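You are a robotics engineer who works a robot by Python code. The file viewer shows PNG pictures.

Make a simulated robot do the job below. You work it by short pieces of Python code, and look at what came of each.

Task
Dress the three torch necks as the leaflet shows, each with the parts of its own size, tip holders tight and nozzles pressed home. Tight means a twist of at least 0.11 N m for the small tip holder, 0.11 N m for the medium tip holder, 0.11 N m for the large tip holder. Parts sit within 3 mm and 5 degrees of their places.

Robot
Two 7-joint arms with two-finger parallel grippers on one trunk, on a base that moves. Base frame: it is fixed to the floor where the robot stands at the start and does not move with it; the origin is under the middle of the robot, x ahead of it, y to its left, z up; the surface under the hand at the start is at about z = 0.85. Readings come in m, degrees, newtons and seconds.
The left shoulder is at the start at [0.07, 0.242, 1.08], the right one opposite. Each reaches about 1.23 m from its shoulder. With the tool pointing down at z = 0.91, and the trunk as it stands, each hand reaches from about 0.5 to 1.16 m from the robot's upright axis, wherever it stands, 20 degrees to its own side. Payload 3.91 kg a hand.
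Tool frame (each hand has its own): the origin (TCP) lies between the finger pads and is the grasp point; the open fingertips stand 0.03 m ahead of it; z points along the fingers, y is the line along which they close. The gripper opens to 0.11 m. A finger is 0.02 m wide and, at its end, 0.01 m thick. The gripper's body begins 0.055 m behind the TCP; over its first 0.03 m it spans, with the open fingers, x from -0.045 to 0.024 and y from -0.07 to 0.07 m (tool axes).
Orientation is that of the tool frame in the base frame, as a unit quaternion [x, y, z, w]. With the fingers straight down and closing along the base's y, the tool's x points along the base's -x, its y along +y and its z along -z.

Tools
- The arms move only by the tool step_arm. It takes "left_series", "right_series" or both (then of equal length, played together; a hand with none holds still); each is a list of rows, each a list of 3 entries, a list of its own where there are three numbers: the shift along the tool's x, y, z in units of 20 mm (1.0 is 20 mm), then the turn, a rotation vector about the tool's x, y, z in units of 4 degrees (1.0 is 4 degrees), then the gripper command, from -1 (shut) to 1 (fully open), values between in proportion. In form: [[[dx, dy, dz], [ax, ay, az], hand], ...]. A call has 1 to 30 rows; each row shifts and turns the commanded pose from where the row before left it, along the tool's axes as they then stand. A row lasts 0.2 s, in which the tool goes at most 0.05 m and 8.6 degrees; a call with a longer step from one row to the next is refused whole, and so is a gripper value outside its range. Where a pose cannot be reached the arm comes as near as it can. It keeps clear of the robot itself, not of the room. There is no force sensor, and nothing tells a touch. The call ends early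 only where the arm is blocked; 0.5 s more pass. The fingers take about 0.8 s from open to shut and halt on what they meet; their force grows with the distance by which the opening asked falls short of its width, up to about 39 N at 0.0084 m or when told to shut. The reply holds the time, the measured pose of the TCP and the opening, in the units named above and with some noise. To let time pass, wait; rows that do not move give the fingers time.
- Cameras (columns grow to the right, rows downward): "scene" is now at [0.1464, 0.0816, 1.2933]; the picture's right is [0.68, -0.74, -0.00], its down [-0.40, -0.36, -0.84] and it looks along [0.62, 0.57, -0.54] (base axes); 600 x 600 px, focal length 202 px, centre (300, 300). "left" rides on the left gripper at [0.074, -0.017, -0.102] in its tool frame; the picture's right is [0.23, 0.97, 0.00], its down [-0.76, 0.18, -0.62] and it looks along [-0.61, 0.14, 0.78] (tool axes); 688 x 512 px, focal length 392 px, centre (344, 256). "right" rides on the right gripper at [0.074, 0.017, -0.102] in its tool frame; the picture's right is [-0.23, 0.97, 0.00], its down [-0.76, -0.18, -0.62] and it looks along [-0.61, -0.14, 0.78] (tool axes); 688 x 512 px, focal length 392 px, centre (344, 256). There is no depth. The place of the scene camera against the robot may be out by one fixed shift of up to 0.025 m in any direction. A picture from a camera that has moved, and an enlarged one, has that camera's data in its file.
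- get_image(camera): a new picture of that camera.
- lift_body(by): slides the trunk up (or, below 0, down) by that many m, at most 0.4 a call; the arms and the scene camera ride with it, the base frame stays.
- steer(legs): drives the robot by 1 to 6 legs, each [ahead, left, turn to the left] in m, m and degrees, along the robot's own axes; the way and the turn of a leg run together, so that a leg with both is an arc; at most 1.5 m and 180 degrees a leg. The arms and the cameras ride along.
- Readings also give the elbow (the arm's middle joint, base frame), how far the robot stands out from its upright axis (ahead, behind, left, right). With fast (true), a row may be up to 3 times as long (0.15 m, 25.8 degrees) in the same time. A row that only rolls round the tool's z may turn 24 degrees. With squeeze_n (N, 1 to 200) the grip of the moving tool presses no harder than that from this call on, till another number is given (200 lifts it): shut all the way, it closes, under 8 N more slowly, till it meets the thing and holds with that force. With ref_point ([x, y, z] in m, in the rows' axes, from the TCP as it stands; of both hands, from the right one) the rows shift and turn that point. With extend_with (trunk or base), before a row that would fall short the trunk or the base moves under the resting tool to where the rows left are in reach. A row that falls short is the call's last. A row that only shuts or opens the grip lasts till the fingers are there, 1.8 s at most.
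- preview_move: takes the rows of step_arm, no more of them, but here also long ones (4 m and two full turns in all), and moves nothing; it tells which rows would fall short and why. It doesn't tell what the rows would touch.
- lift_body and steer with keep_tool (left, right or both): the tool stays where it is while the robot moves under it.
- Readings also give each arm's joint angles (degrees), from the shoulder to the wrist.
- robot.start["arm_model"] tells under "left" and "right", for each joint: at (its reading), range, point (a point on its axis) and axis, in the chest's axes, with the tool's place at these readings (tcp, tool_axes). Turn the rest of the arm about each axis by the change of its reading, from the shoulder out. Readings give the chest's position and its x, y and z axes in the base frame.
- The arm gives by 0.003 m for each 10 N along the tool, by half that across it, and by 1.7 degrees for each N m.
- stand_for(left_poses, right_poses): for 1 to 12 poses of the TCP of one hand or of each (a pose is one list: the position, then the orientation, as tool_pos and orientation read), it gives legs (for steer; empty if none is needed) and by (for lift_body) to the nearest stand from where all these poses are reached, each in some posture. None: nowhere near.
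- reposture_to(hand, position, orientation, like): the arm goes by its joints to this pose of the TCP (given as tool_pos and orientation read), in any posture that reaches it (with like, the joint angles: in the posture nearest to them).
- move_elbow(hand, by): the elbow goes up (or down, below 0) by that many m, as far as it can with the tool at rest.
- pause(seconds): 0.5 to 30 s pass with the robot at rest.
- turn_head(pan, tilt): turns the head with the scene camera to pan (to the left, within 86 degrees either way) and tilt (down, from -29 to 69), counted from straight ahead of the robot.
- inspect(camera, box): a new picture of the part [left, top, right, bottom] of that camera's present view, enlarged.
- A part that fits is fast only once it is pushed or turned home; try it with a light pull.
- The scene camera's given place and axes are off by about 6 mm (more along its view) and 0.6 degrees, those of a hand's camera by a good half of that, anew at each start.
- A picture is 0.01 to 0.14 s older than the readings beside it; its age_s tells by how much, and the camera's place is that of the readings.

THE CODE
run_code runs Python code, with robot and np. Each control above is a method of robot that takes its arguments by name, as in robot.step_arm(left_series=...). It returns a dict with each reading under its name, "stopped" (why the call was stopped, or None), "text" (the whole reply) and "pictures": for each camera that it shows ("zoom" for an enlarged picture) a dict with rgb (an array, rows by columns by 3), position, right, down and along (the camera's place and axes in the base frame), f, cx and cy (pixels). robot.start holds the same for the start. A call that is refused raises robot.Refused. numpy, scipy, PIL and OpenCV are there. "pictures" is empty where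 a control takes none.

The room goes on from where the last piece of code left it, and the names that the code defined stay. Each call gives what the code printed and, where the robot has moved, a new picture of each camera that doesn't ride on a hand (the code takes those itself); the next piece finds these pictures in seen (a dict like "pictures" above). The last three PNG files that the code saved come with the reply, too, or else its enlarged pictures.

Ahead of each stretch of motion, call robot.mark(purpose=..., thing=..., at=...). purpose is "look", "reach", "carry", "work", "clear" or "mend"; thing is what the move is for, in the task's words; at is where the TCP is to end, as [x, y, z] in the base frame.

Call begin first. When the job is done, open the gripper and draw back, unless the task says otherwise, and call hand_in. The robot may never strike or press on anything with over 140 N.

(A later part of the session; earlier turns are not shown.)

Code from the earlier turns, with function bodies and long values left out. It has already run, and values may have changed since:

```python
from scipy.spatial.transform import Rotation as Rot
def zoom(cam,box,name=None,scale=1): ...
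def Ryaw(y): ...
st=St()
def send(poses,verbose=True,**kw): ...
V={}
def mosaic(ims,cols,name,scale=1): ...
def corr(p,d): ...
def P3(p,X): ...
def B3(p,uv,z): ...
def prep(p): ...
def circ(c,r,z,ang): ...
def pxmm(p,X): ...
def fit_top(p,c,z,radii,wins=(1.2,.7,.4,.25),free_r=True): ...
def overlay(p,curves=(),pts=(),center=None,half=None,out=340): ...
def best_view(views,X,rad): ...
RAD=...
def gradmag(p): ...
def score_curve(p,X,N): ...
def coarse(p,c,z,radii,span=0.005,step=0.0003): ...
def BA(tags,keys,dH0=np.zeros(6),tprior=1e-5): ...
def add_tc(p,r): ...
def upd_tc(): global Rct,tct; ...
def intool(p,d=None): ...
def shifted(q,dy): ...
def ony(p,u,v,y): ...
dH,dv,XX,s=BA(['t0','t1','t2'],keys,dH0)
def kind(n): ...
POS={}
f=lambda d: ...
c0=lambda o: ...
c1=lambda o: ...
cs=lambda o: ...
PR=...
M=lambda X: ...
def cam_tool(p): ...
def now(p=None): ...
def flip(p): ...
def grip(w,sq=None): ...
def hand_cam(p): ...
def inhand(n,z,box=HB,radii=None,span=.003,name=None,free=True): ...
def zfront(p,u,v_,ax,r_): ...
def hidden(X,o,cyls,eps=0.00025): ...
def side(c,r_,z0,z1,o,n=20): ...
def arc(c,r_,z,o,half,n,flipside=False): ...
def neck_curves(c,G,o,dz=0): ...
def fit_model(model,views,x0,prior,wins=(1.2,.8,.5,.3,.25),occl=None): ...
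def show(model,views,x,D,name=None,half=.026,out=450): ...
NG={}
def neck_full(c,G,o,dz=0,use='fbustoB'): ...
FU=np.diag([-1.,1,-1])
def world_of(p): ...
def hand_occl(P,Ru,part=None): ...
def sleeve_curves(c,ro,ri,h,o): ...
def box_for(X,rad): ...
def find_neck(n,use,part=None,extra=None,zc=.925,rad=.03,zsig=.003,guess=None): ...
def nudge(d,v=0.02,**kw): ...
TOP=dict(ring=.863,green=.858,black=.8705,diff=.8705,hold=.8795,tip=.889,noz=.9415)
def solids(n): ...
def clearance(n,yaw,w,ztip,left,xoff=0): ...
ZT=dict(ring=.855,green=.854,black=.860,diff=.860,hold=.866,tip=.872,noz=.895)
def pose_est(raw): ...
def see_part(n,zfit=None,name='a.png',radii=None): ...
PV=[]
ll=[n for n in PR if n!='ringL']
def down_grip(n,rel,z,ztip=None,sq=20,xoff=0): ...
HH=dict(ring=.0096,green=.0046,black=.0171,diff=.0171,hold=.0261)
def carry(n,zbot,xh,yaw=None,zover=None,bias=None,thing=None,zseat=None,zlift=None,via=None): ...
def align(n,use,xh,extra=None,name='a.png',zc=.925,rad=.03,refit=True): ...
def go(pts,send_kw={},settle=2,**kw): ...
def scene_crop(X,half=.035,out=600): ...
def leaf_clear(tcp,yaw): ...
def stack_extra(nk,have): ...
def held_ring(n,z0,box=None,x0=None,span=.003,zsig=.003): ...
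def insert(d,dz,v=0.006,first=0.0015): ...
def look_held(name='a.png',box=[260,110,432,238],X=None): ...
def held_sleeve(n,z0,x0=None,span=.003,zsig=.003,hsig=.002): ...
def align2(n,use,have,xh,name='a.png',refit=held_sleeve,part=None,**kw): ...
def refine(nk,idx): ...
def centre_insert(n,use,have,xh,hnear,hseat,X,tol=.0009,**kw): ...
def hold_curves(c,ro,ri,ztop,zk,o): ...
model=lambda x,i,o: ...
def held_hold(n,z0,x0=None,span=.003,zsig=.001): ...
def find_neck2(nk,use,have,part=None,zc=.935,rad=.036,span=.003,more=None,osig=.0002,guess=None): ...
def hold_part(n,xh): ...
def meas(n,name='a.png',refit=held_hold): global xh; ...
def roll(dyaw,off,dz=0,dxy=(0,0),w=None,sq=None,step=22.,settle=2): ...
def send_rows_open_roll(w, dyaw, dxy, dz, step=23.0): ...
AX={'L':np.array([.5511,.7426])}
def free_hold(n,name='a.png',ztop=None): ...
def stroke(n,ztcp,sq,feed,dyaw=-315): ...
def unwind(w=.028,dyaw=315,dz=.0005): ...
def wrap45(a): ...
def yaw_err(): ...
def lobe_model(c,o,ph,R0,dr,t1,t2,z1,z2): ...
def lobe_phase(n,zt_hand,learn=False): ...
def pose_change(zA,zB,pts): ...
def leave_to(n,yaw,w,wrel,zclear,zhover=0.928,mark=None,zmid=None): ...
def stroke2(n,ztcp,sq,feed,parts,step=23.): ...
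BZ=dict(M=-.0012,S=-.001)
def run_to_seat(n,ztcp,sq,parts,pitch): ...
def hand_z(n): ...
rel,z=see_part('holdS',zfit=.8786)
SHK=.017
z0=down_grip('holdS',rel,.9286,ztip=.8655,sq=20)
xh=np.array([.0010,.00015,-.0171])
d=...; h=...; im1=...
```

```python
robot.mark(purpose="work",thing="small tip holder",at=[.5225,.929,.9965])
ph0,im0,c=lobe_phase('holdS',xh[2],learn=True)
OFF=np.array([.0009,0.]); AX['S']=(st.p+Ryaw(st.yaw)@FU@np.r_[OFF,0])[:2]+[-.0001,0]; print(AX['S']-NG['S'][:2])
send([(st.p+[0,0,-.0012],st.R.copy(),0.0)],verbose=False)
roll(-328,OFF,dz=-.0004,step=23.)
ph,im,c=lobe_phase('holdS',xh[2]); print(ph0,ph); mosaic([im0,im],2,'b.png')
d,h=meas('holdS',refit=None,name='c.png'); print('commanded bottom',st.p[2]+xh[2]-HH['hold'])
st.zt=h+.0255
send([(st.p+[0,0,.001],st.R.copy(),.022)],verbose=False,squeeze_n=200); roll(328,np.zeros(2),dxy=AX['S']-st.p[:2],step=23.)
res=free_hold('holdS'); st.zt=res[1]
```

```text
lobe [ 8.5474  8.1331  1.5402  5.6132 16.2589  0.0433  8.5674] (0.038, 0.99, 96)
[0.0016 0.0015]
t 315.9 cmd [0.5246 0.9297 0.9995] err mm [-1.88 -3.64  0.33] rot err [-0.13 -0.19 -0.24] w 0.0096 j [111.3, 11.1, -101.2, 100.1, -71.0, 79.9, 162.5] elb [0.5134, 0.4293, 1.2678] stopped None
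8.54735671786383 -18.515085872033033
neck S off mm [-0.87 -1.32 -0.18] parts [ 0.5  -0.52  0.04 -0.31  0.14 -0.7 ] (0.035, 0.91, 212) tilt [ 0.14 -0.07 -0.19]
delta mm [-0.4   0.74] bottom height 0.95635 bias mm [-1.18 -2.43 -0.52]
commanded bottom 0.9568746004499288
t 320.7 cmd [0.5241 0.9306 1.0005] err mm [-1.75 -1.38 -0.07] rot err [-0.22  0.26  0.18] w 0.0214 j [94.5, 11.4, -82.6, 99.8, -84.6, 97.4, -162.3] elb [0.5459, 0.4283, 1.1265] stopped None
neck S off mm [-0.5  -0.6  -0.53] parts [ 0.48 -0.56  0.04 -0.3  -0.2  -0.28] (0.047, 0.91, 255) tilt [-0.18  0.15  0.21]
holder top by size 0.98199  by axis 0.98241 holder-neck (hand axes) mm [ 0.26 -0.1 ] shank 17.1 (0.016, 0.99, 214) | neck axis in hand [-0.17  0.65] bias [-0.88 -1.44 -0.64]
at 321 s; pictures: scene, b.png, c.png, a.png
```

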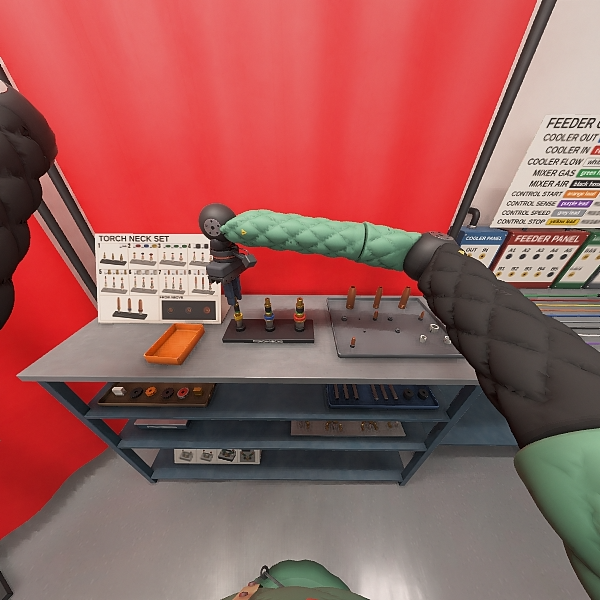

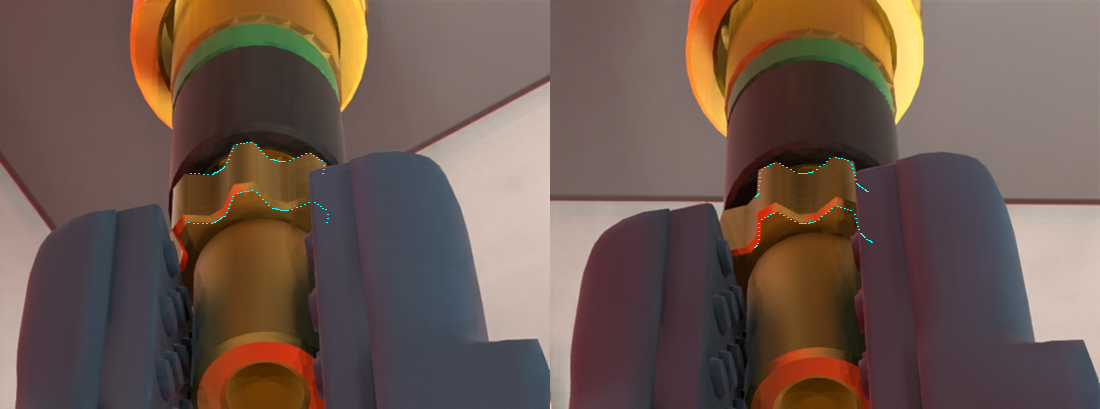

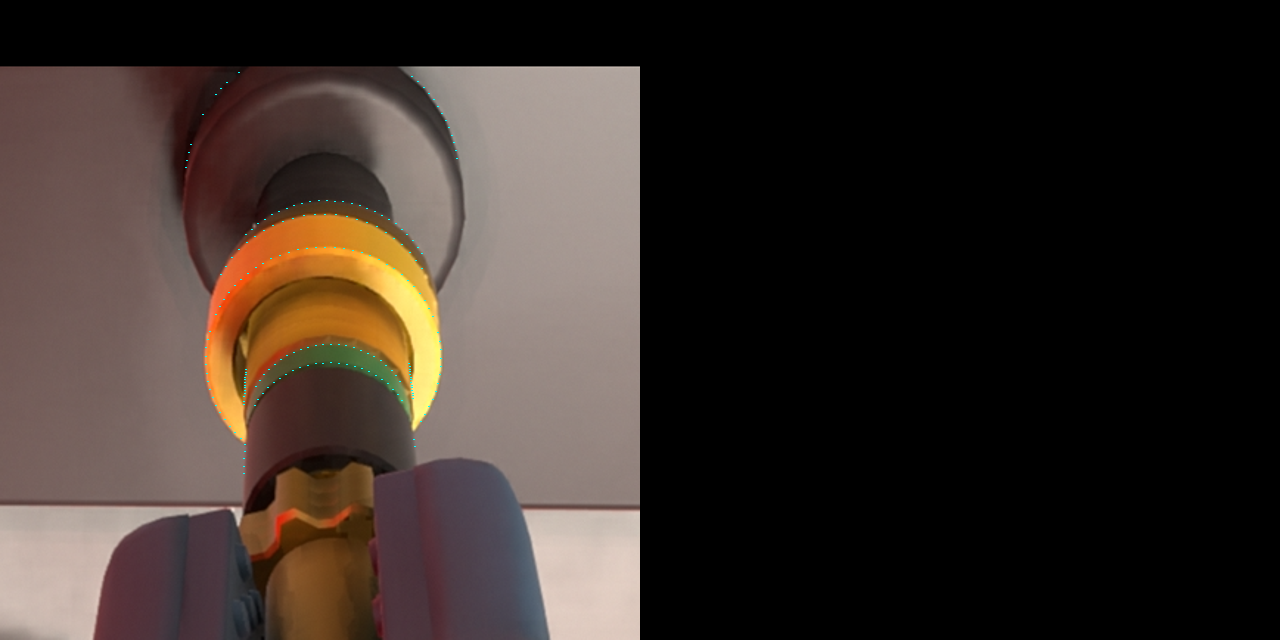

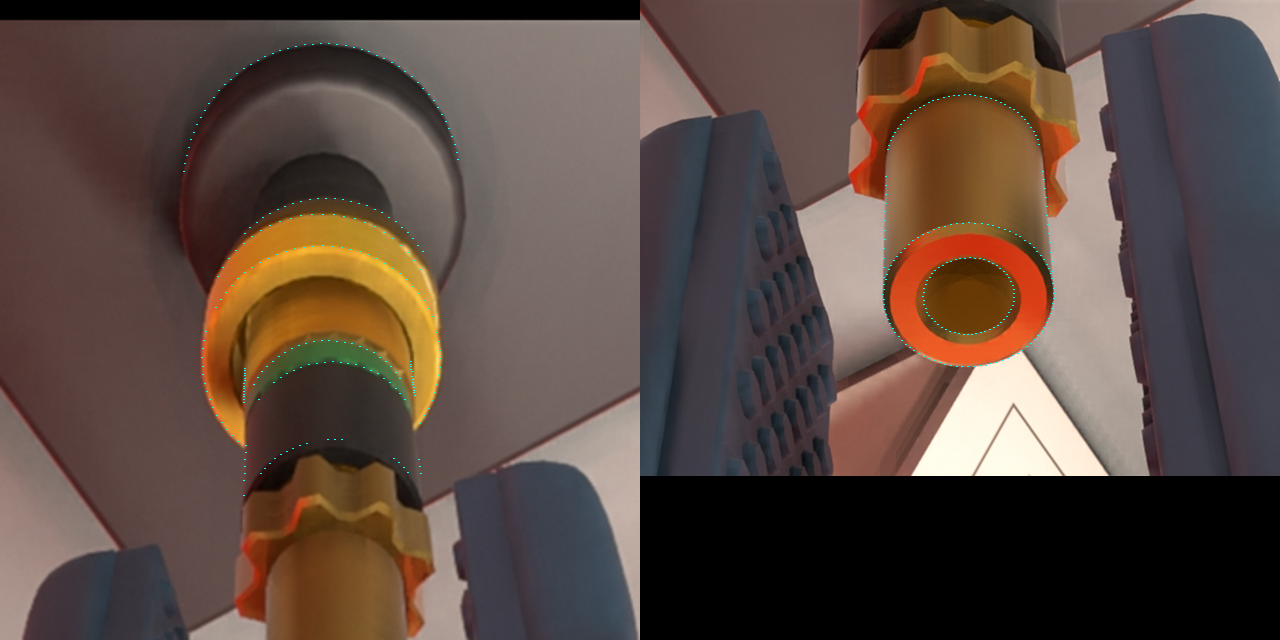

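```python
BZ['S']=-.0012; AX['S']=np.array([.5238,.9305])
for k in range(3):
    z_=st.zt; s_=stroke2('holdS',st.zt+.0155-BZ['S'],22,.0008,[-328]); st.zt-=.0007
    unwind(w=.022,dyaw=328,dz=.0004); res=free_hold('holdS'); st.zt=res[1]; print('advance',z_-st.zt)
    if z_-st.zt<.00035 or st.zt<.9805: break
```

```text
t 322.2 cmd [0.5238 0.9305 0.9991] err mm [-1.9  -1.6  -1.51] rot err [-0.01 -0.16  0.18] w 0.0096 j [94.3, 11.6, -82.6, 100.1, -84.9, 97.0, -162.0] elb [0.545, 0.4265, 1.1266] stopped None
t 326.1 cmd [0.5238 0.9305 0.9984] err mm [-1.7  -2.6  -1.48] rot err [ 0.09 -0.06 -0.08] w 0.0097 j [111.0, 11.1, -100.7, 100.0, -71.1, 80.2, 162.6] elb [0.5138, 0.4248, 1.2621] stopped None
yaw -248 slip 12.3 [  0.64   0.07 -16.39] -0.1
t 331.0 cmd [0.5238 0.9305 0.9988] err mm [-1.2  -1.9  -0.18] rot err [-0.16  0.01  0.18] w 0.0223 j [94.7, 11.5, -82.5, 99.9, -84.4, 97.5, -162.2] elb [0.5455, 0.4291, 1.1286] stopped None
neck S off mm [-0.67 -0.61  0.55] parts [ 0.48 -0.55  0.04 -0.27 -0.19 -0.25] (0.048, 0.94, 252) tilt [-0.12 -0.05  0.15]
holder top by size 0.98081  by axis 0.98174 holder-neck (hand axes) mm [ 0.6  -0.17] shank 17.18 (0.015, 0.99, 213) | neck axis in hand [0.13 0.07] bias [-1.22 -1.57 -0.15]
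advance 0.0006630883882358107
t 332.7 cmd [0.5238 0.9305 0.9984] err mm [-1.5  -2.9   0.76] rot err [-0.15  0.18  0.02] w 0.01 j [94.6, 11.5, -82.5, 99.8, -84.4, 97.5, -162.0] elb [0.5455, 0.4296, 1.1264] stopped None
t 337.1 cmd [0.5238 0.9305 0.9977] err mm [-1.9  -2.1  -0.91] rot err [-0.16 -0.03  0.17] w 0.0095 j [110.6, 11.1, -100.5, 100.0, -71.5, 80.6, 162.5] elb [0.5159, 0.4314, 1.2613] stopped None
yaw -248 slip 11.5 [  0.33   0.15 -16.77] 0.07
t 342.6 cmd [0.5238 0.9305 0.9981] err mm [-2.9  -3.5  -0.91] rot err [-0.18 -0.15  0.02] w 0.0215 j [94.3, 11.5, -82.4, 100.1, -84.9, 97.5, -161.8] elb [0.5453, 0.4271, 1.1259] stopped None
neck S off mm [-0.17 -0.96  0.53] parts [ 0.49 -0.55  0.05 -0.29 -0.16 -0.28] (0.049, 0.88, 250) tilt [-0.02 -0.05 -0.03]
holder top by size 0.98008  by axis 0.98107 holder-neck (hand axes) mm [ 0.61 -0.34] shank 17.18 (0.017, 1.0, 214) | neck axis in hand [ 0.73 -0.83] bias [-2.21 -2.04 -0.34]
advance 0.0006684360510753606
t 344.0 cmd [0.5238 0.9305 0.9978] err mm [-2.8  -4.3  -0.37] rot err [ 0.09  0.07 -0.14] w 0.0099 j [94.2, 11.6, -82.4, 100.1, -84.9, 97.4, -161.7] elb [0.5453, 0.4271, 1.1259] stopped None
t 347.9 cmd [0.5238 0.9305 0.997 ] err mm [-1.   -3.4   0.55] rot err [-0.13 -0.19 -0.4 ] w 0.0096 j [110.3, 11.2, -100.1, 100.2, -71.9, 80.9, 163.1] elb [0.5183, 0.4285, 1.2609] stopped None
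yaw -248 slip 11.7 [  1.12   0.09 -17.53] -0.28
t 352.7 cmd [0.5238 0.9305 0.9974] err mm [-2.6  -1.9   1.95] rot err [0.01 0.16 0.18] w 0.0227 j [94.7, 11.5, -82.4, 99.9, -84.2, 97.4, -162.1] elb [0.5452, 0.4271, 1.1266] stopped None
neck S off mm [-1.96  0.06 -0.12] parts [ 0.44 -0.57 -0.02 -0.28 -0.03 -0.46] (0.055, 0.9, 235) tilt [0.   0.2  0.12]
holder top by size 0.97983  by axis 0.98032 holder-neck (hand axes) mm [ 0.33 -0.03] shank 17.11 (0.015, 1.0, 213) | neck axis in hand [ 0.73 -0.34] bias [-1.65 -2.13  1.67]
advance 0.000752477275035579
at 353 s; pictures: scene, b.png, a.png
```

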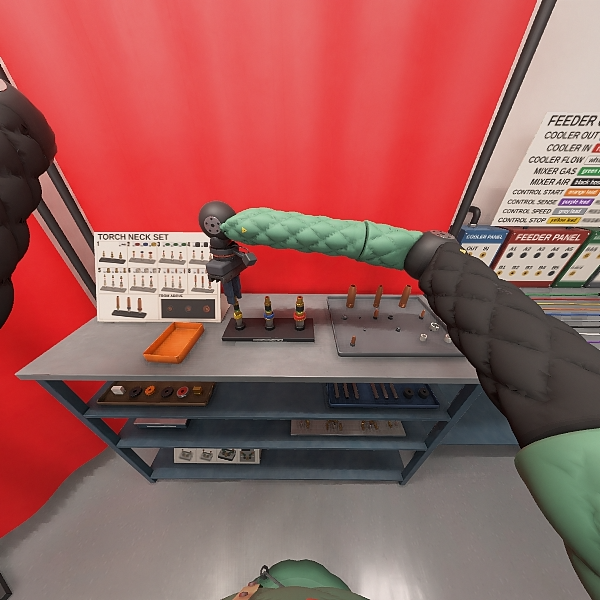

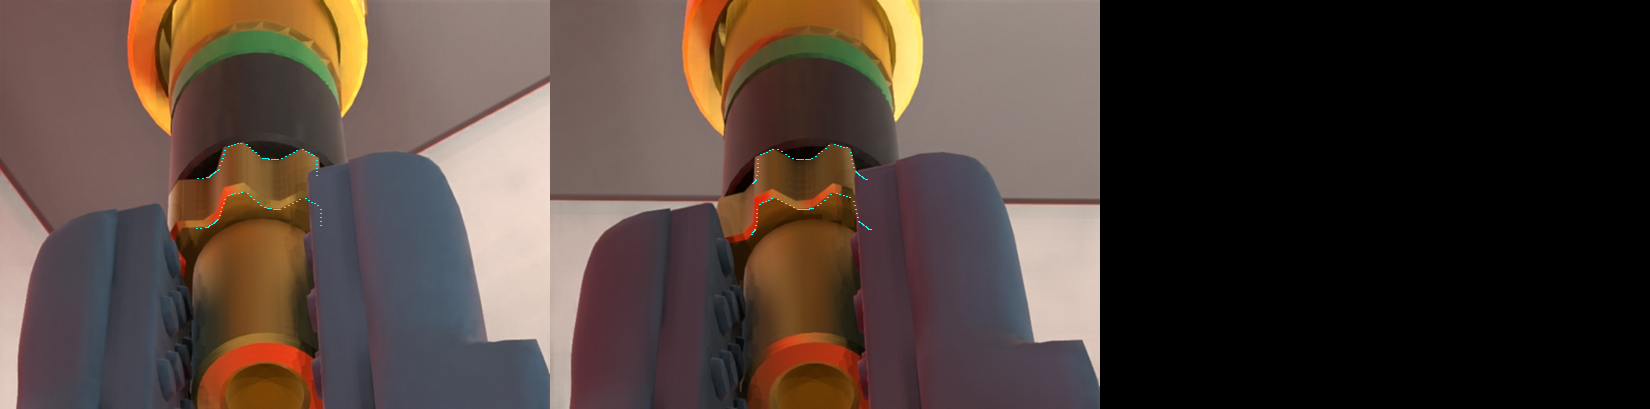

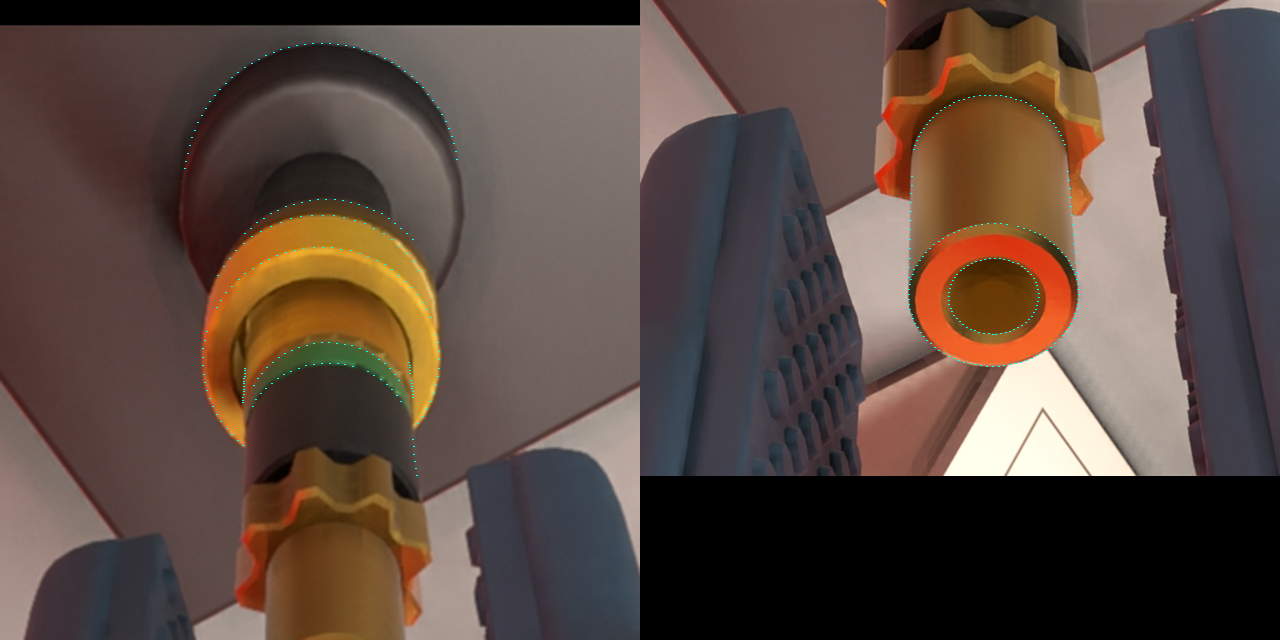

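```python
BZ['S']=.0005; AX['S']=np.array([.5241,.9309])
ph,c=run_to_seat('holdS',st.zt+.0155-BZ['S'],39,[-170,-58,-58,-42],.0008)
```

```text
t 354.0 cmd [0.5241 0.9309 0.9953] err mm [-2.4  -2.5   2.88] rot err [0.   0.   0.02] w 0.0098 j [94.7, 11.5, -82.6, 100.0, -84.6, 97.3, -161.9] elb [0.544, 0.4287, 1.1238] stopped None
phase 13.6
t 356.9 cmd [0.5241 0.9309 0.9949] err mm [-2.1  -2.6   0.66] rot err [-0.08  0.08 -0.16] w 0.0097 j [99.8, 11.9, -88.8, 99.9, -80.4, 91.4, 7.4] elb [0.5405, 0.4246, 1.1742] stopped None
yaw -90 phase 14.6 off flats -11.6 -0.21
t 358.7 cmd [0.5241 0.9309 0.9948] err mm [-2.3  -3.    0.58] rot err [ 0.03 -0.11  0.05] w 0.0093 j [103.1, 11.9, -92.1, 100.0, -77.9, 88.3, 64.7] elb [0.5326, 0.422, 1.2018] stopped None
yaw -148 phase -10.7 off flats 8.1 0.18
at 359 s; pictures: scene, b.png
```

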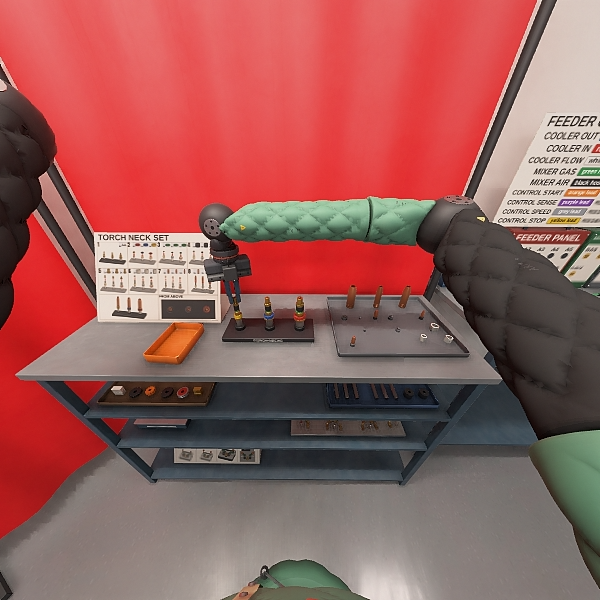

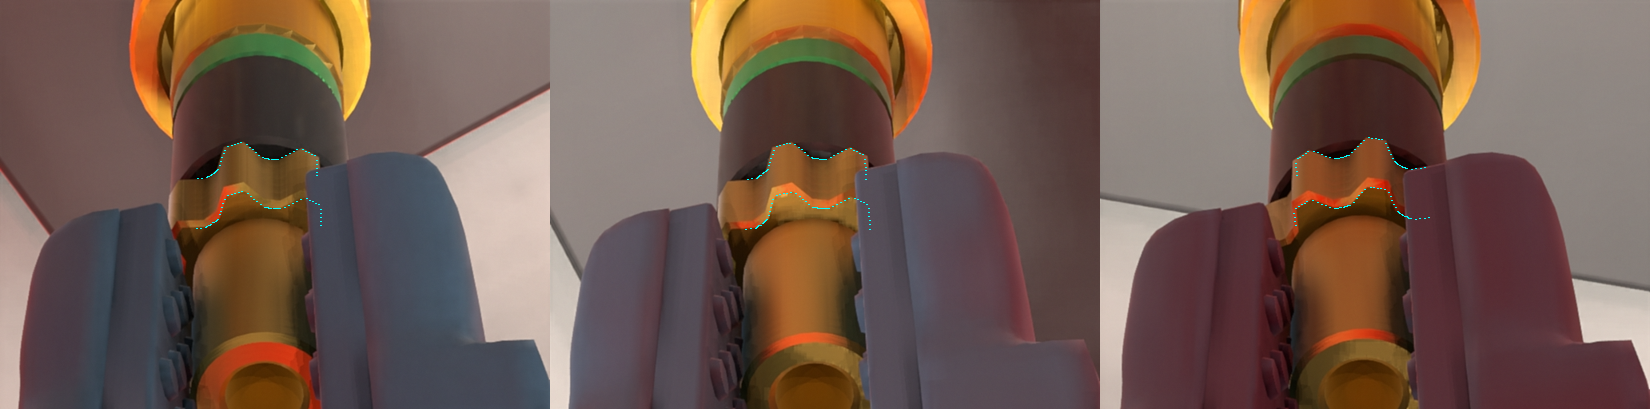

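```python
ph1=ph
roll(-20,np.zeros(2),step=5.,settle=0)
ph,im,c=lobe_phase('holdS',c[2]); print(st.yaw,ph,'slip',wrap45(ph-ph1)%45,c,yaw_err()); im.save('b.png')
```

```text
t 360.2 cmd [0.5241 0.9309 0.9948] err mm [-2.2  -2.5   2.18] rot err [-0.11 -0.01  0.17] w 0.01 j [104.1, 11.8, -93.2, 100.0, -76.9, 87.3, 84.2] elb [0.5298, 0.4219, 1.2066] stopped None
-168 6.847596091925997 slip 17.50198472649869 [ 0.0001  0.0001 -0.0172] 0.21
at 360 s; pictures: scene, b.png
```

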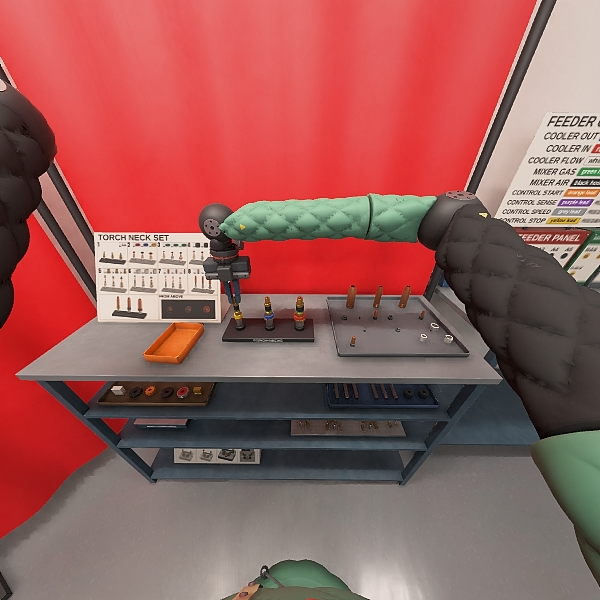

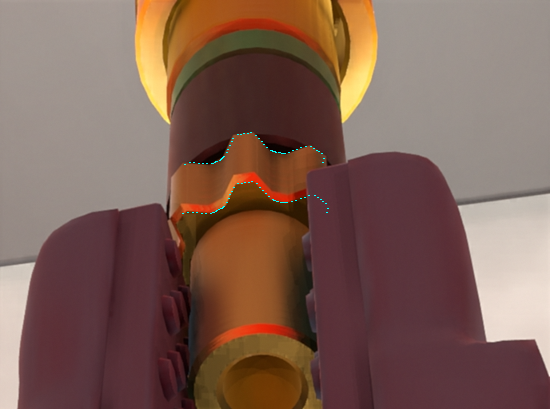

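```python
ll.remove('holdS')
RAD.update(holdL=[.00842,.0045],holdS=[.00552,.00293],diffS=[.0079,.0058],diffM=[.00981,.00716],diffL=[.01205,.00871])
ZT['diff']=.861
for n,w in(('diffM',.029),('diffL',.034),('diffS',.026)):
    print(n,[(y,round(clearance(n,y,w,.861,ll)[0]*1000,1),clearance(n,y,w,.861,ll)[1]) for y in(-90,-81,-70,-60,-50,-40,-30)])
import inspect as _i
def see_part(n,zfit=None,name='a.png',radii=None,rad=None):
    k=kind(n); zfit=(TOP[k]-.0005) if zfit is None else zfit; radii=RAD[n] if radii is None else radii
    raw=zoom("right",box_for(np.r_[POS[n][:2],zfit],rad or max(PR[n]*1.5,.02))); p=corr(raw,dH); P,Ru=world_of(raw); occ=hand_occl(P,Ru)
    c=coarse(p,POS[n],zfit,radii,span=.0035)
    model=lambda x,i,o: (lambda C:(np.vstack([a for a,b in C]),np.vstack([b for a,b in C]),[]))([arc(x,r_,x[2],o,178,90) for r_ in radii])
    x,D,q=fit_model(model,[p],np.r_[c,zfit],np.array([.01,.01,.003]),wins=(.6,.4,.3,.25),occl=occ)
    zread=st.last['right_tool_pos'][2]; zimg=P[2]-(x[2]-zfit)
    zs=np.array([zread,P[2],zimg]); z=float(np.average(zs,weights=[1,1,1.5 if(radii[0]>.007 and k!='noz') else .01]))
    X=B3(p,P3(p,x),zfit+(P[2]-z))[0]; rel=X[:2]-P[:2]-(Ru@np.array([0,0,-.025]))[:2]
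    print('part',n,X,'map',POS[n],'z est',zs,round(z,4),'rel mm',(rel*1000).round(2),q,'tilt',np.degrees(Rot.from_matrix(Ru@(Ryaw(st.yaw)@FU).T).as_rotvec()).round(2))
    full=robot.get_image(camera="right")['pictures']['right']
    mosaic([overlay(p,[model(x,0,np.array(p['position']))[0][D[0][2]]],out=688),full['rgb']],2,name); PV.append((n,raw,x.copy(),st.p.copy(),st.yaw,dict(st.last)))
    return rel,z
r=leave_to('diffM',-81,.029,.022,1.018,mark=("small tip holder","medium diffuser"),zmid=1.02)
rel,z=see_part('diffM')
scene_crop(np.r_[NG['M'][:2],.945],half=.125,out=800)[0].save('b.png')
```

```text
diffM [(-90, np.float64(5.7), 'rim'), (-81, np.float64(8.8), 'rim'), (-70, np.float64(4.2), 'rim'), (-60, np.float64(0.4), 'rim'), (-50, np.float64(-2.7), 'rim'), (-40, np.float64(-0.8), 'rim'), (-30, np.float64(0.9), 'rim')]
diffL [(-90, np.float64(6.4), 'pegF'), (-81, np.float64(8.1), 'pegF'), (-70, np.float64(10.6), 'pegF'), (-60, np.float64(12.7), 'rim'), (-50, np.float64(9.2), 'rim'), (-40, np.float64(6.4), 'rim'), (-30, np.float64(4.4), 'rim')]
diffS [(-90, np.float64(35.5), 'rim'), (-81, np.float64(36.8), 'rim'), (-70, np.float64(35.3), 'rim'), (-60, np.float64(34.7), 'rim'), (-50, np.float64(34.9), 'rim'), (-40, np.float64(35.9), 'rim'), (-30, np.float64(37.2), 'diffM')]
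t 360.7 cmd [0.5241 0.9309 0.9948] err mm [-2.1  -2.5   2.68] rot err [-0.13  0.1   0.17] w 0.0217 j [104.1, 11.8, -93.2, 99.9, -76.9, 87.4, 84.3] elb [0.5298, 0.4219, 1.2066] stopped None
t 366.9 cmd [0.5757 0.2876 0.9272] err mm [-1.47 -1.8   0.2 ] rot err [0.16 0.01 0.08] w 0.0288 j [92.0, 78.9, -87.3, 121.0, -87.4, 93.5, -47.8] elb [0.2293, -0.0806, 1.0906] stopped None
part diffM [0.5739 0.2871 0.8699] map [0.5745 0.2866 0.8701] z est [0.9274 0.9284 0.9284] 0.9281 rel mm [0.02 0.89] (0.015, 0.99, 180) tilt [0.06 0.08 0.05]
at 367 s; pictures: scene, a.png, b.png
```

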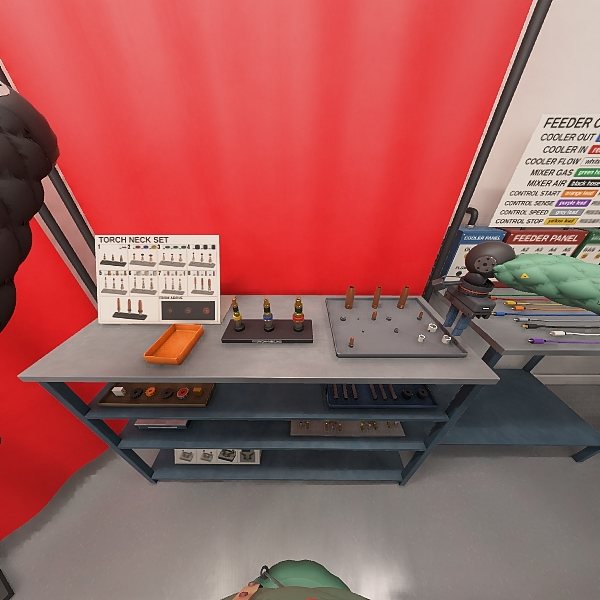

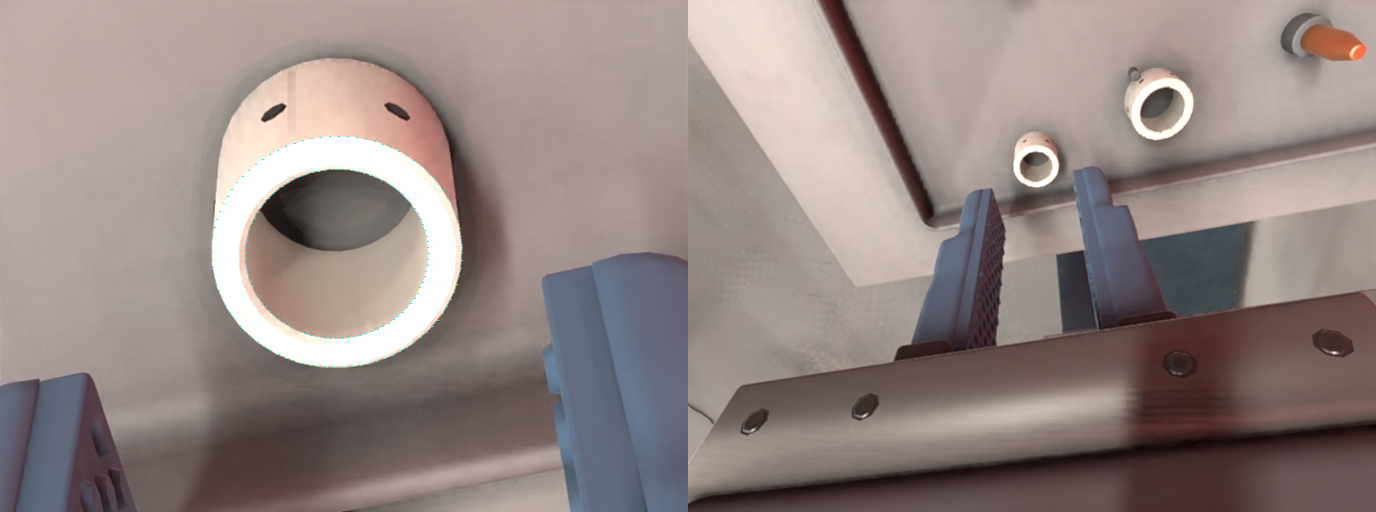

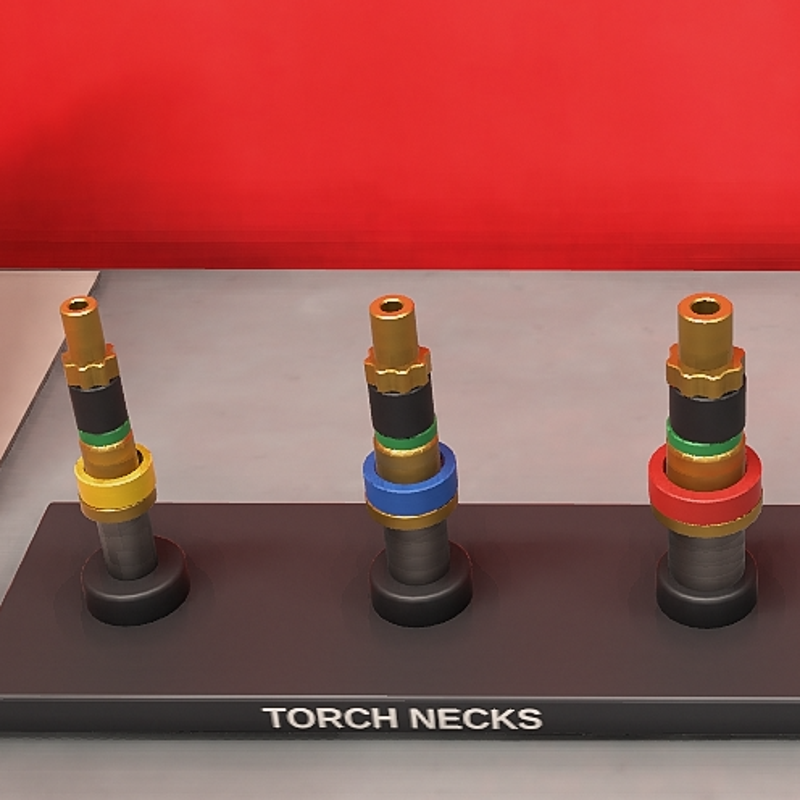

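```python
ZH=.9797
def with_holder(nk,top=True,base=True):
    ro,ri=RAD['hold'+nk]
    def more(x,o):
        C=[]
        if base: C+=[arc(x,ro,ZH-SHK+x[2],o,75,40),side(x,ro,ZH-SHK+.002+x[2],ZH-.002+x[2],o,14)]
        if top: C+=[arc(x,ro,ZH+x[2],o,178 if base else 178,70),arc(x,ri,ZH+x[2],o,178,50)]
        return C,[(x[0],x[1],PR['hold'+nk]+.0002,.9548+x[2],ZH-SHK-.0003+x[2]),(x[0],x[1],ro,ZH-SHK+x[2],ZH+x[2])]
    return more
z0=down_grip('diffM',rel,z,ztip=.861,sq=15)
xh,im1=held_sleeve('diffM',z0); print(z0); im1.save('b.png')
assert abs(xh[2]-z0)<.002 and abs(xh[0])<.003 and .017<st.last['right_gripper_width']<.021
NB_=np.array([-0.0016,-0.0014,0.0])
r=carry('diffM',0.9865,xh,yaw=-70,thing="medium diffuser",zseat=.963,zover=.982)
KW=dict(more=with_holder('M'),zc=.955,rad=.04,osig=.0001)
d,h=align2('diffM','boB',['ring','green','black'],xh,**KW)
```

```text
t 368.2 cmd [0.5757 0.2885 0.8901] err mm [-1.39 -3.49  1.62] rot err [0.16 0.01 0.08] w 0.0288 j [91.7, 78.9, -91.3, 121.1, -89.7, 89.8, -47.8] elb [0.2274, -0.0811, 1.086] stopped None
t 369.5 cmd [0.5757 0.2885 0.8901] err mm [-0.29 -1.99  1.42] rot err [-0.07 -0.09 -0.08] w 0.0186 j [91.6, 79.0, -91.2, 121.3, -89.9, 89.9, -47.7] elb [0.2274, -0.0811, 1.086] stopped None
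held diffM [ -0.08   0.33 -20.36  15.66] (0.022, 1.0, 158)
-0.021299999999999986
t 375.3 cmd [0.5374 0.8358 1.0234] err mm [-2.34 -3.59  1.94] rot err [-0.07 -0.09 -0.05] w 0.0186 j [101.4, 21.9, -87.3, 107.2, -78.5, 93.4, -15.1] elb [0.5312, 0.3307, 1.1848] stopped None
held diffM [ -0.07   0.33 -20.36  15.7 ] (0.023, 1.0, 161)
neck M off mm [ 1.44 -0.45 -0.42] parts [ 0.47 -0.04  0.46 -0.22 -0.1   0.19] (0.038, 0.97, 309) tilt [-0.18 -0.21  0.06]
delta mm [0.97 0.96] bottom height 0.98853 bias mm [-2.7  -2.25  2.03]
at 375 s; pictures: scene, b.png, a.png
```

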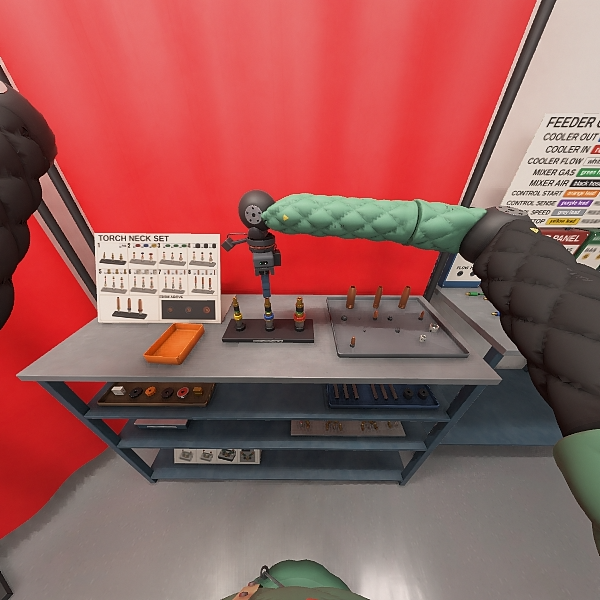

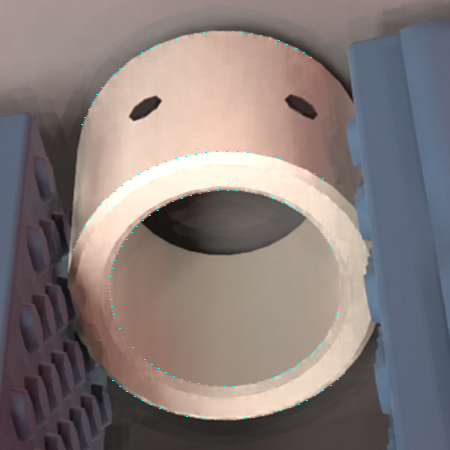

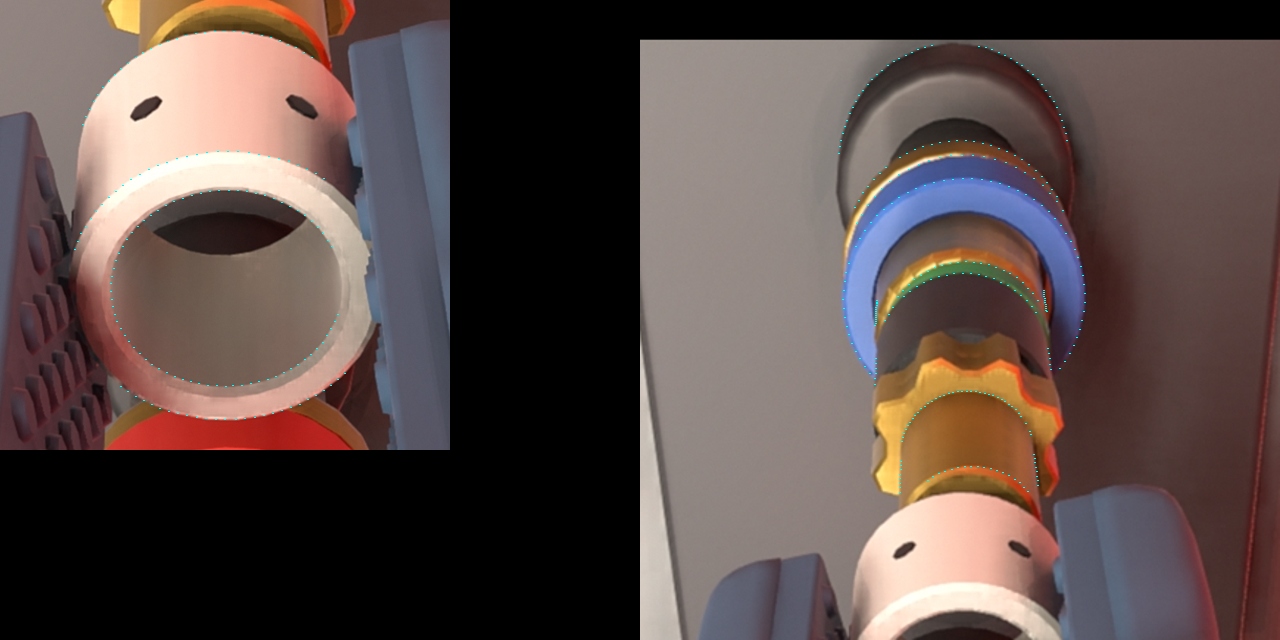

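```python
OC=flip(intool(V['t1']['full']))['position']
def on_ray(x,z): return OC+(x-OC)*(z-OC[2])/(x[2]-OC[2])
def blend(x,zexp,zread):
    zy=OC[2]+(x[2]-OC[2])*(.0002-OC[1])/(x[1]-OC[1]); z=np.average([x[2],(zexp+zread)/2,zy],weights=[1.2,1.2,.8]); y=on_ray(x,z)
    print('depth by size, height, centring',np.round(np.array([x[2],zexp,zread,zy])*1000,2),'->',(y*1000).round(2)); return y
xh=blend(xh,z0,.8696-.8916)
def centre_insert(n,use,have,xh,hnear,hseat,X,tol=.0008,gain=.75,**kw):
    d,h=align2(n,use,have,xh,refit=None,name=None,**kw)
    for k in range(3):
        if np.linalg.norm(d)<=tol and h<hnear+.002: break
        nudge([d[0]*gain,d[1]*gain,min(0,hnear-h)],v=.005,nmin=1)
        d,h=align2(n,use,have,xh,refit=None,name='b.png',**kw)
    if np.linalg.norm(d)<=tol:
        insert(d*.6,hseat-h,first=max(.0002,h-hnear),v=.005); look_held(X=X); return True
    print('NOT inserted')
centre_insert('diffM','boB',['ring','green','black'],xh,.9822,.9624,np.r_[NG['M'][:2],.97],**KW)
```

```text
depth by size, height, centring [-20.36 -21.3  -22.   -21.38] -> [  0.38   0.23 -21.1 ]
neck M off mm [ 1.44 -0.45 -0.43] parts [ 0.47 -0.04  0.46 -0.22 -0.1   0.2 ] (0.039, 0.96, 312) tilt [-0.18 -0.21  0.06]
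delta mm [0.89 1.43] bottom height 0.98781 bias mm [-2.7  -2.24  2.05]
t 376.1 cmd [0.5381 0.8369 1.0178] err mm [-1.71 -2.96  2.45] rot err [-0.07 -0.09 -0.05] w 0.0186 j [101.0, 21.8, -87.5, 107.1, -78.9, 93.2, -15.2] elb [0.5311, 0.3317, 1.1809] stopped None
neck M off mm [ 0.58 -0.36 -0.97] parts [ 0.46 -0.03  0.45 -0.21 -0.1   0.22] (0.046, 0.95, 277) tilt [-0.26 -0.23 -0.02]
delta mm [-0.4   0.93] bottom height 0.98246 bias mm [-2.1  -2.76  2.3 ]
t 376.8 cmd [0.5378 0.8376 1.0175] err mm [-1.81 -4.06  1.21] rot err [-0.07 -0.09 -0.05] w 0.0186 j [101.0, 21.7, -87.5, 107.1, -78.9, 93.2, -15.1] elb [0.5329, 0.3317, 1.1797] stopped None
neck M off mm [-0.2  -1.48  0.25] parts [ 0.47 -0.01  0.45 -0.19 -0.1   0.23] (0.044, 0.95, 287) tilt [-0.27 -0.2  -0.02]
delta mm [-0.32 -0.18] bottom height 0.98204 bias mm [-1.86 -2.34  2.14]
t 378.7 cmd [0.5376 0.8374 0.9979] err mm [-2.12 -1.25  2.45] rot err [-0.07 -0.09 -0.05] w 0.0186 j [99.8, 21.7, -88.3, 107.5, -80.3, 92.3, -14.9] elb [0.5326, 0.3327, 1.1703] stopped None
at 379 s; pictures: scene, b.png, a.png
```

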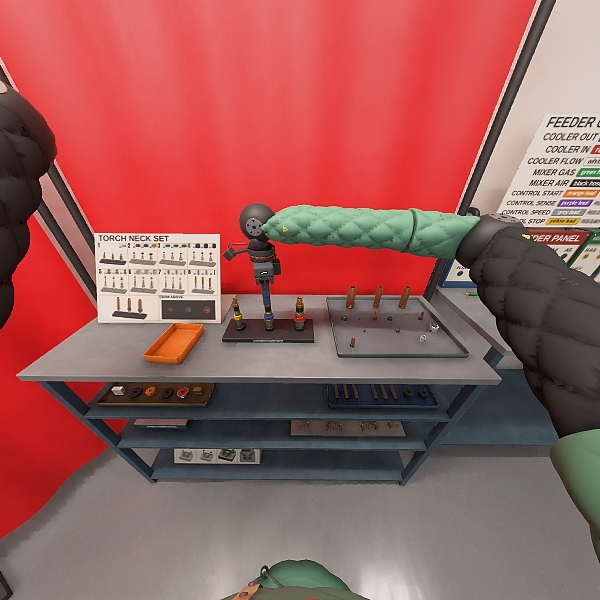

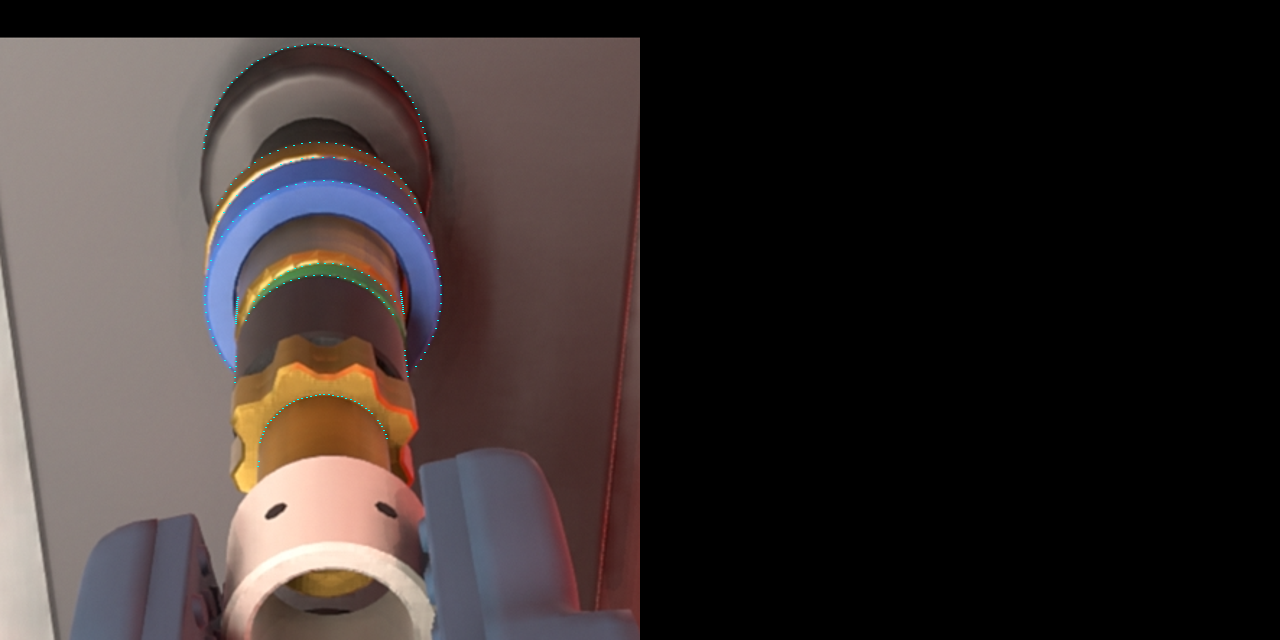

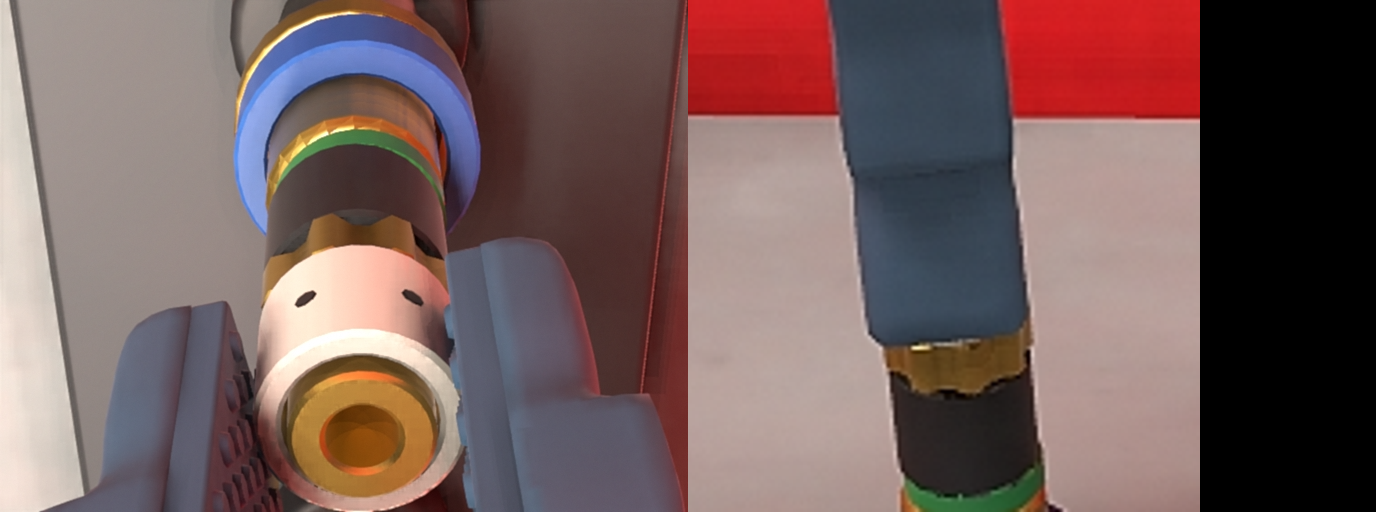

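```python
ll.remove('diffM')
r=leave_to('diffL',-62,.034,.030,1.018,mark=("medium diffuser","large diffuser"),zmid=1.02)
rel,z=see_part('diffL')
scene_crop(np.r_[NG['M'][:2],.955],half=.04,out=500)[0].save('b.png')
```

```text
t 379.5 cmd [0.5376 0.8374 0.9979] err mm [-1.82 -2.55  1.65] rot err [-0.16 -0.03 -0.05] w 0.0299 j [99.8, 21.7, -88.4, 107.5, -80.3, 92.3, -14.9] elb [0.5346, 0.3318, 1.1713] stopped None
t 384.9 cmd [0.6274 0.3084 0.9272] err mm [ 0.54 -1.86  2.5 ] rot err [ 0.22  0.14 -0.26] w 0.0333 j [95.5, 73.2, -91.0, 114.7, -86.9, 92.9, -67.2] elb [0.2734, -0.057, 1.0946] stopped None
part diffL [0.6259 0.3071 0.8702] map [0.6262 0.3074 0.8701] z est [0.9297 0.9301 0.9289] 0.9294 rel mm [-0.41  0.79] (0.032, 0.99, 180) tilt [ 0.17  0.1  -0.28]
at 385 s; pictures: scene, a.png, b.png
```

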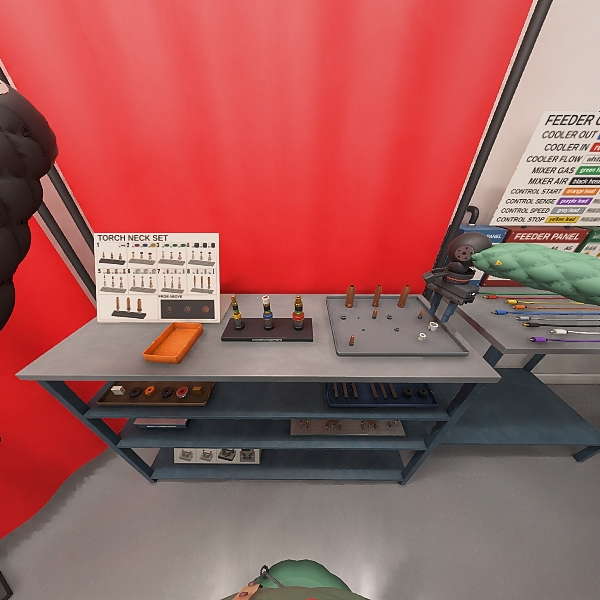

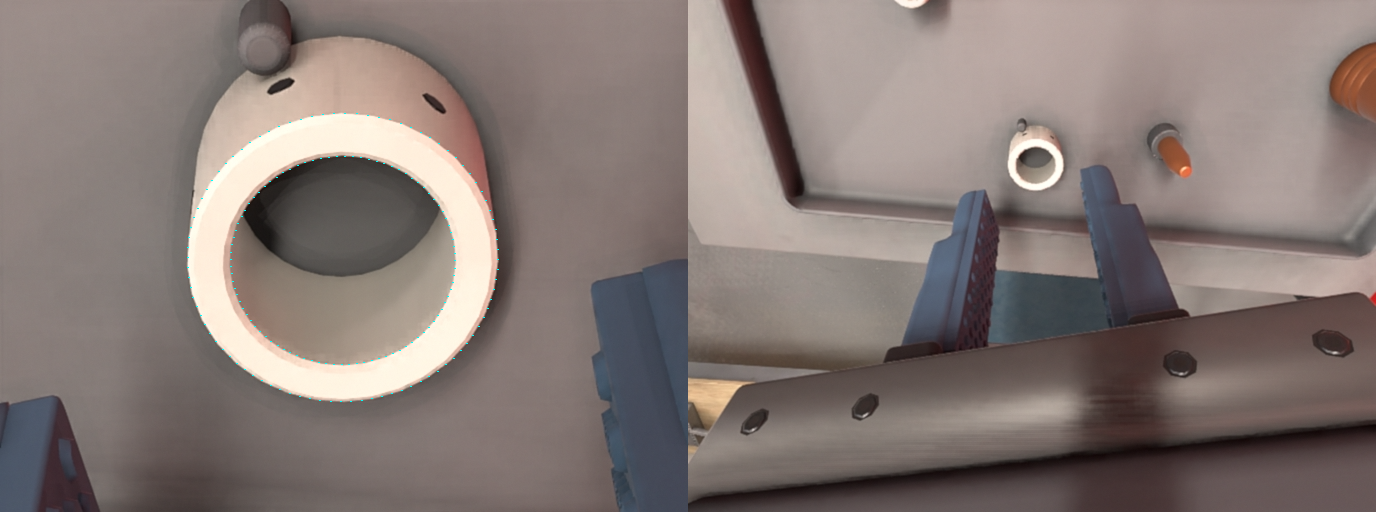

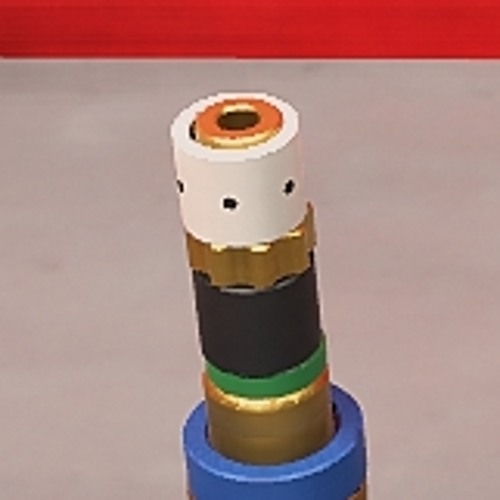

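```python
z0=down_grip('diffL',rel,z,ztip=.8615,sq=15); zr=.8696-st.last['right_tool_pos'][2]
xh,im1=held_sleeve('diffL',z0); im1.save('c.png'); xh=blend(xh,z0,zr)
assert abs(xh[2]-z0)<.002 and abs(xh[0])<.003 and .021<st.last['right_gripper_width']<.025
NB_=np.array([-0.0014,-0.0021,0.0012])
r=carry('diffL',0.9850,xh,yaw=-50,thing="large diffuser",zseat=.963,zover=.975)
KW=dict(more=with_holder('L'),zc=.955,rad=.04,osig=.0001)
d,h=align2('diffL','boB',['ring','green','black'],xh,**KW)
```

```text
t 386.2 cmd [0.627  0.3092 0.8893] err mm [-2.15 -2.85  3.54] rot err [ 0.26 -0.02 -0.26] w 0.0333 j [92.6, 73.4, -91.8, 115.2, -89.2, 89.9, -67.0] elb [0.2727, -0.0556, 1.0833] stopped None
t 387.4 cmd [0.627  0.3092 0.8893] err mm [-2.15 -2.85  3.84] rot err [0.12 0.2  0.25] w 0.0231 j [92.5, 73.4, -91.8, 115.1, -89.2, 90.1, -67.5] elb [0.2727, -0.0556, 1.0833] stopped None
held diffL [  1.05   0.3  -21.69  15.8 ] (0.028, 0.98, 171)
depth by size, height, centring [-21.69 -21.8  -23.5  -22.52] -> [  1.41   0.23 -22.26]
t 392.4 cmd [0.5501 0.7432 1.0226] err mm [-0.26 -2.31  2.14] rot err [ 0.    0.   -0.31] w 0.023 j [100.7, 31.6, -86.5, 112.6, -78.4, 94.6, -39.0] elb [0.5121, 0.2433, 1.1717] stopped None
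held diffL [  1.07   0.3  -21.69  15.86] (0.029, 0.99, 174)
neck L off mm [-0.03 -0.22  0.25] parts [-0.66  0.53 -0.37  0.65 -0.1  -0.36] (0.034, 0.94, 254) tilt [-0.01  0.09 -0.33]
delta mm [-0.56 -0.81] bottom height 0.98444 bias mm [-0.77 -1.28  0.64]
at 392 s; pictures: scene, c.png, a.png
```

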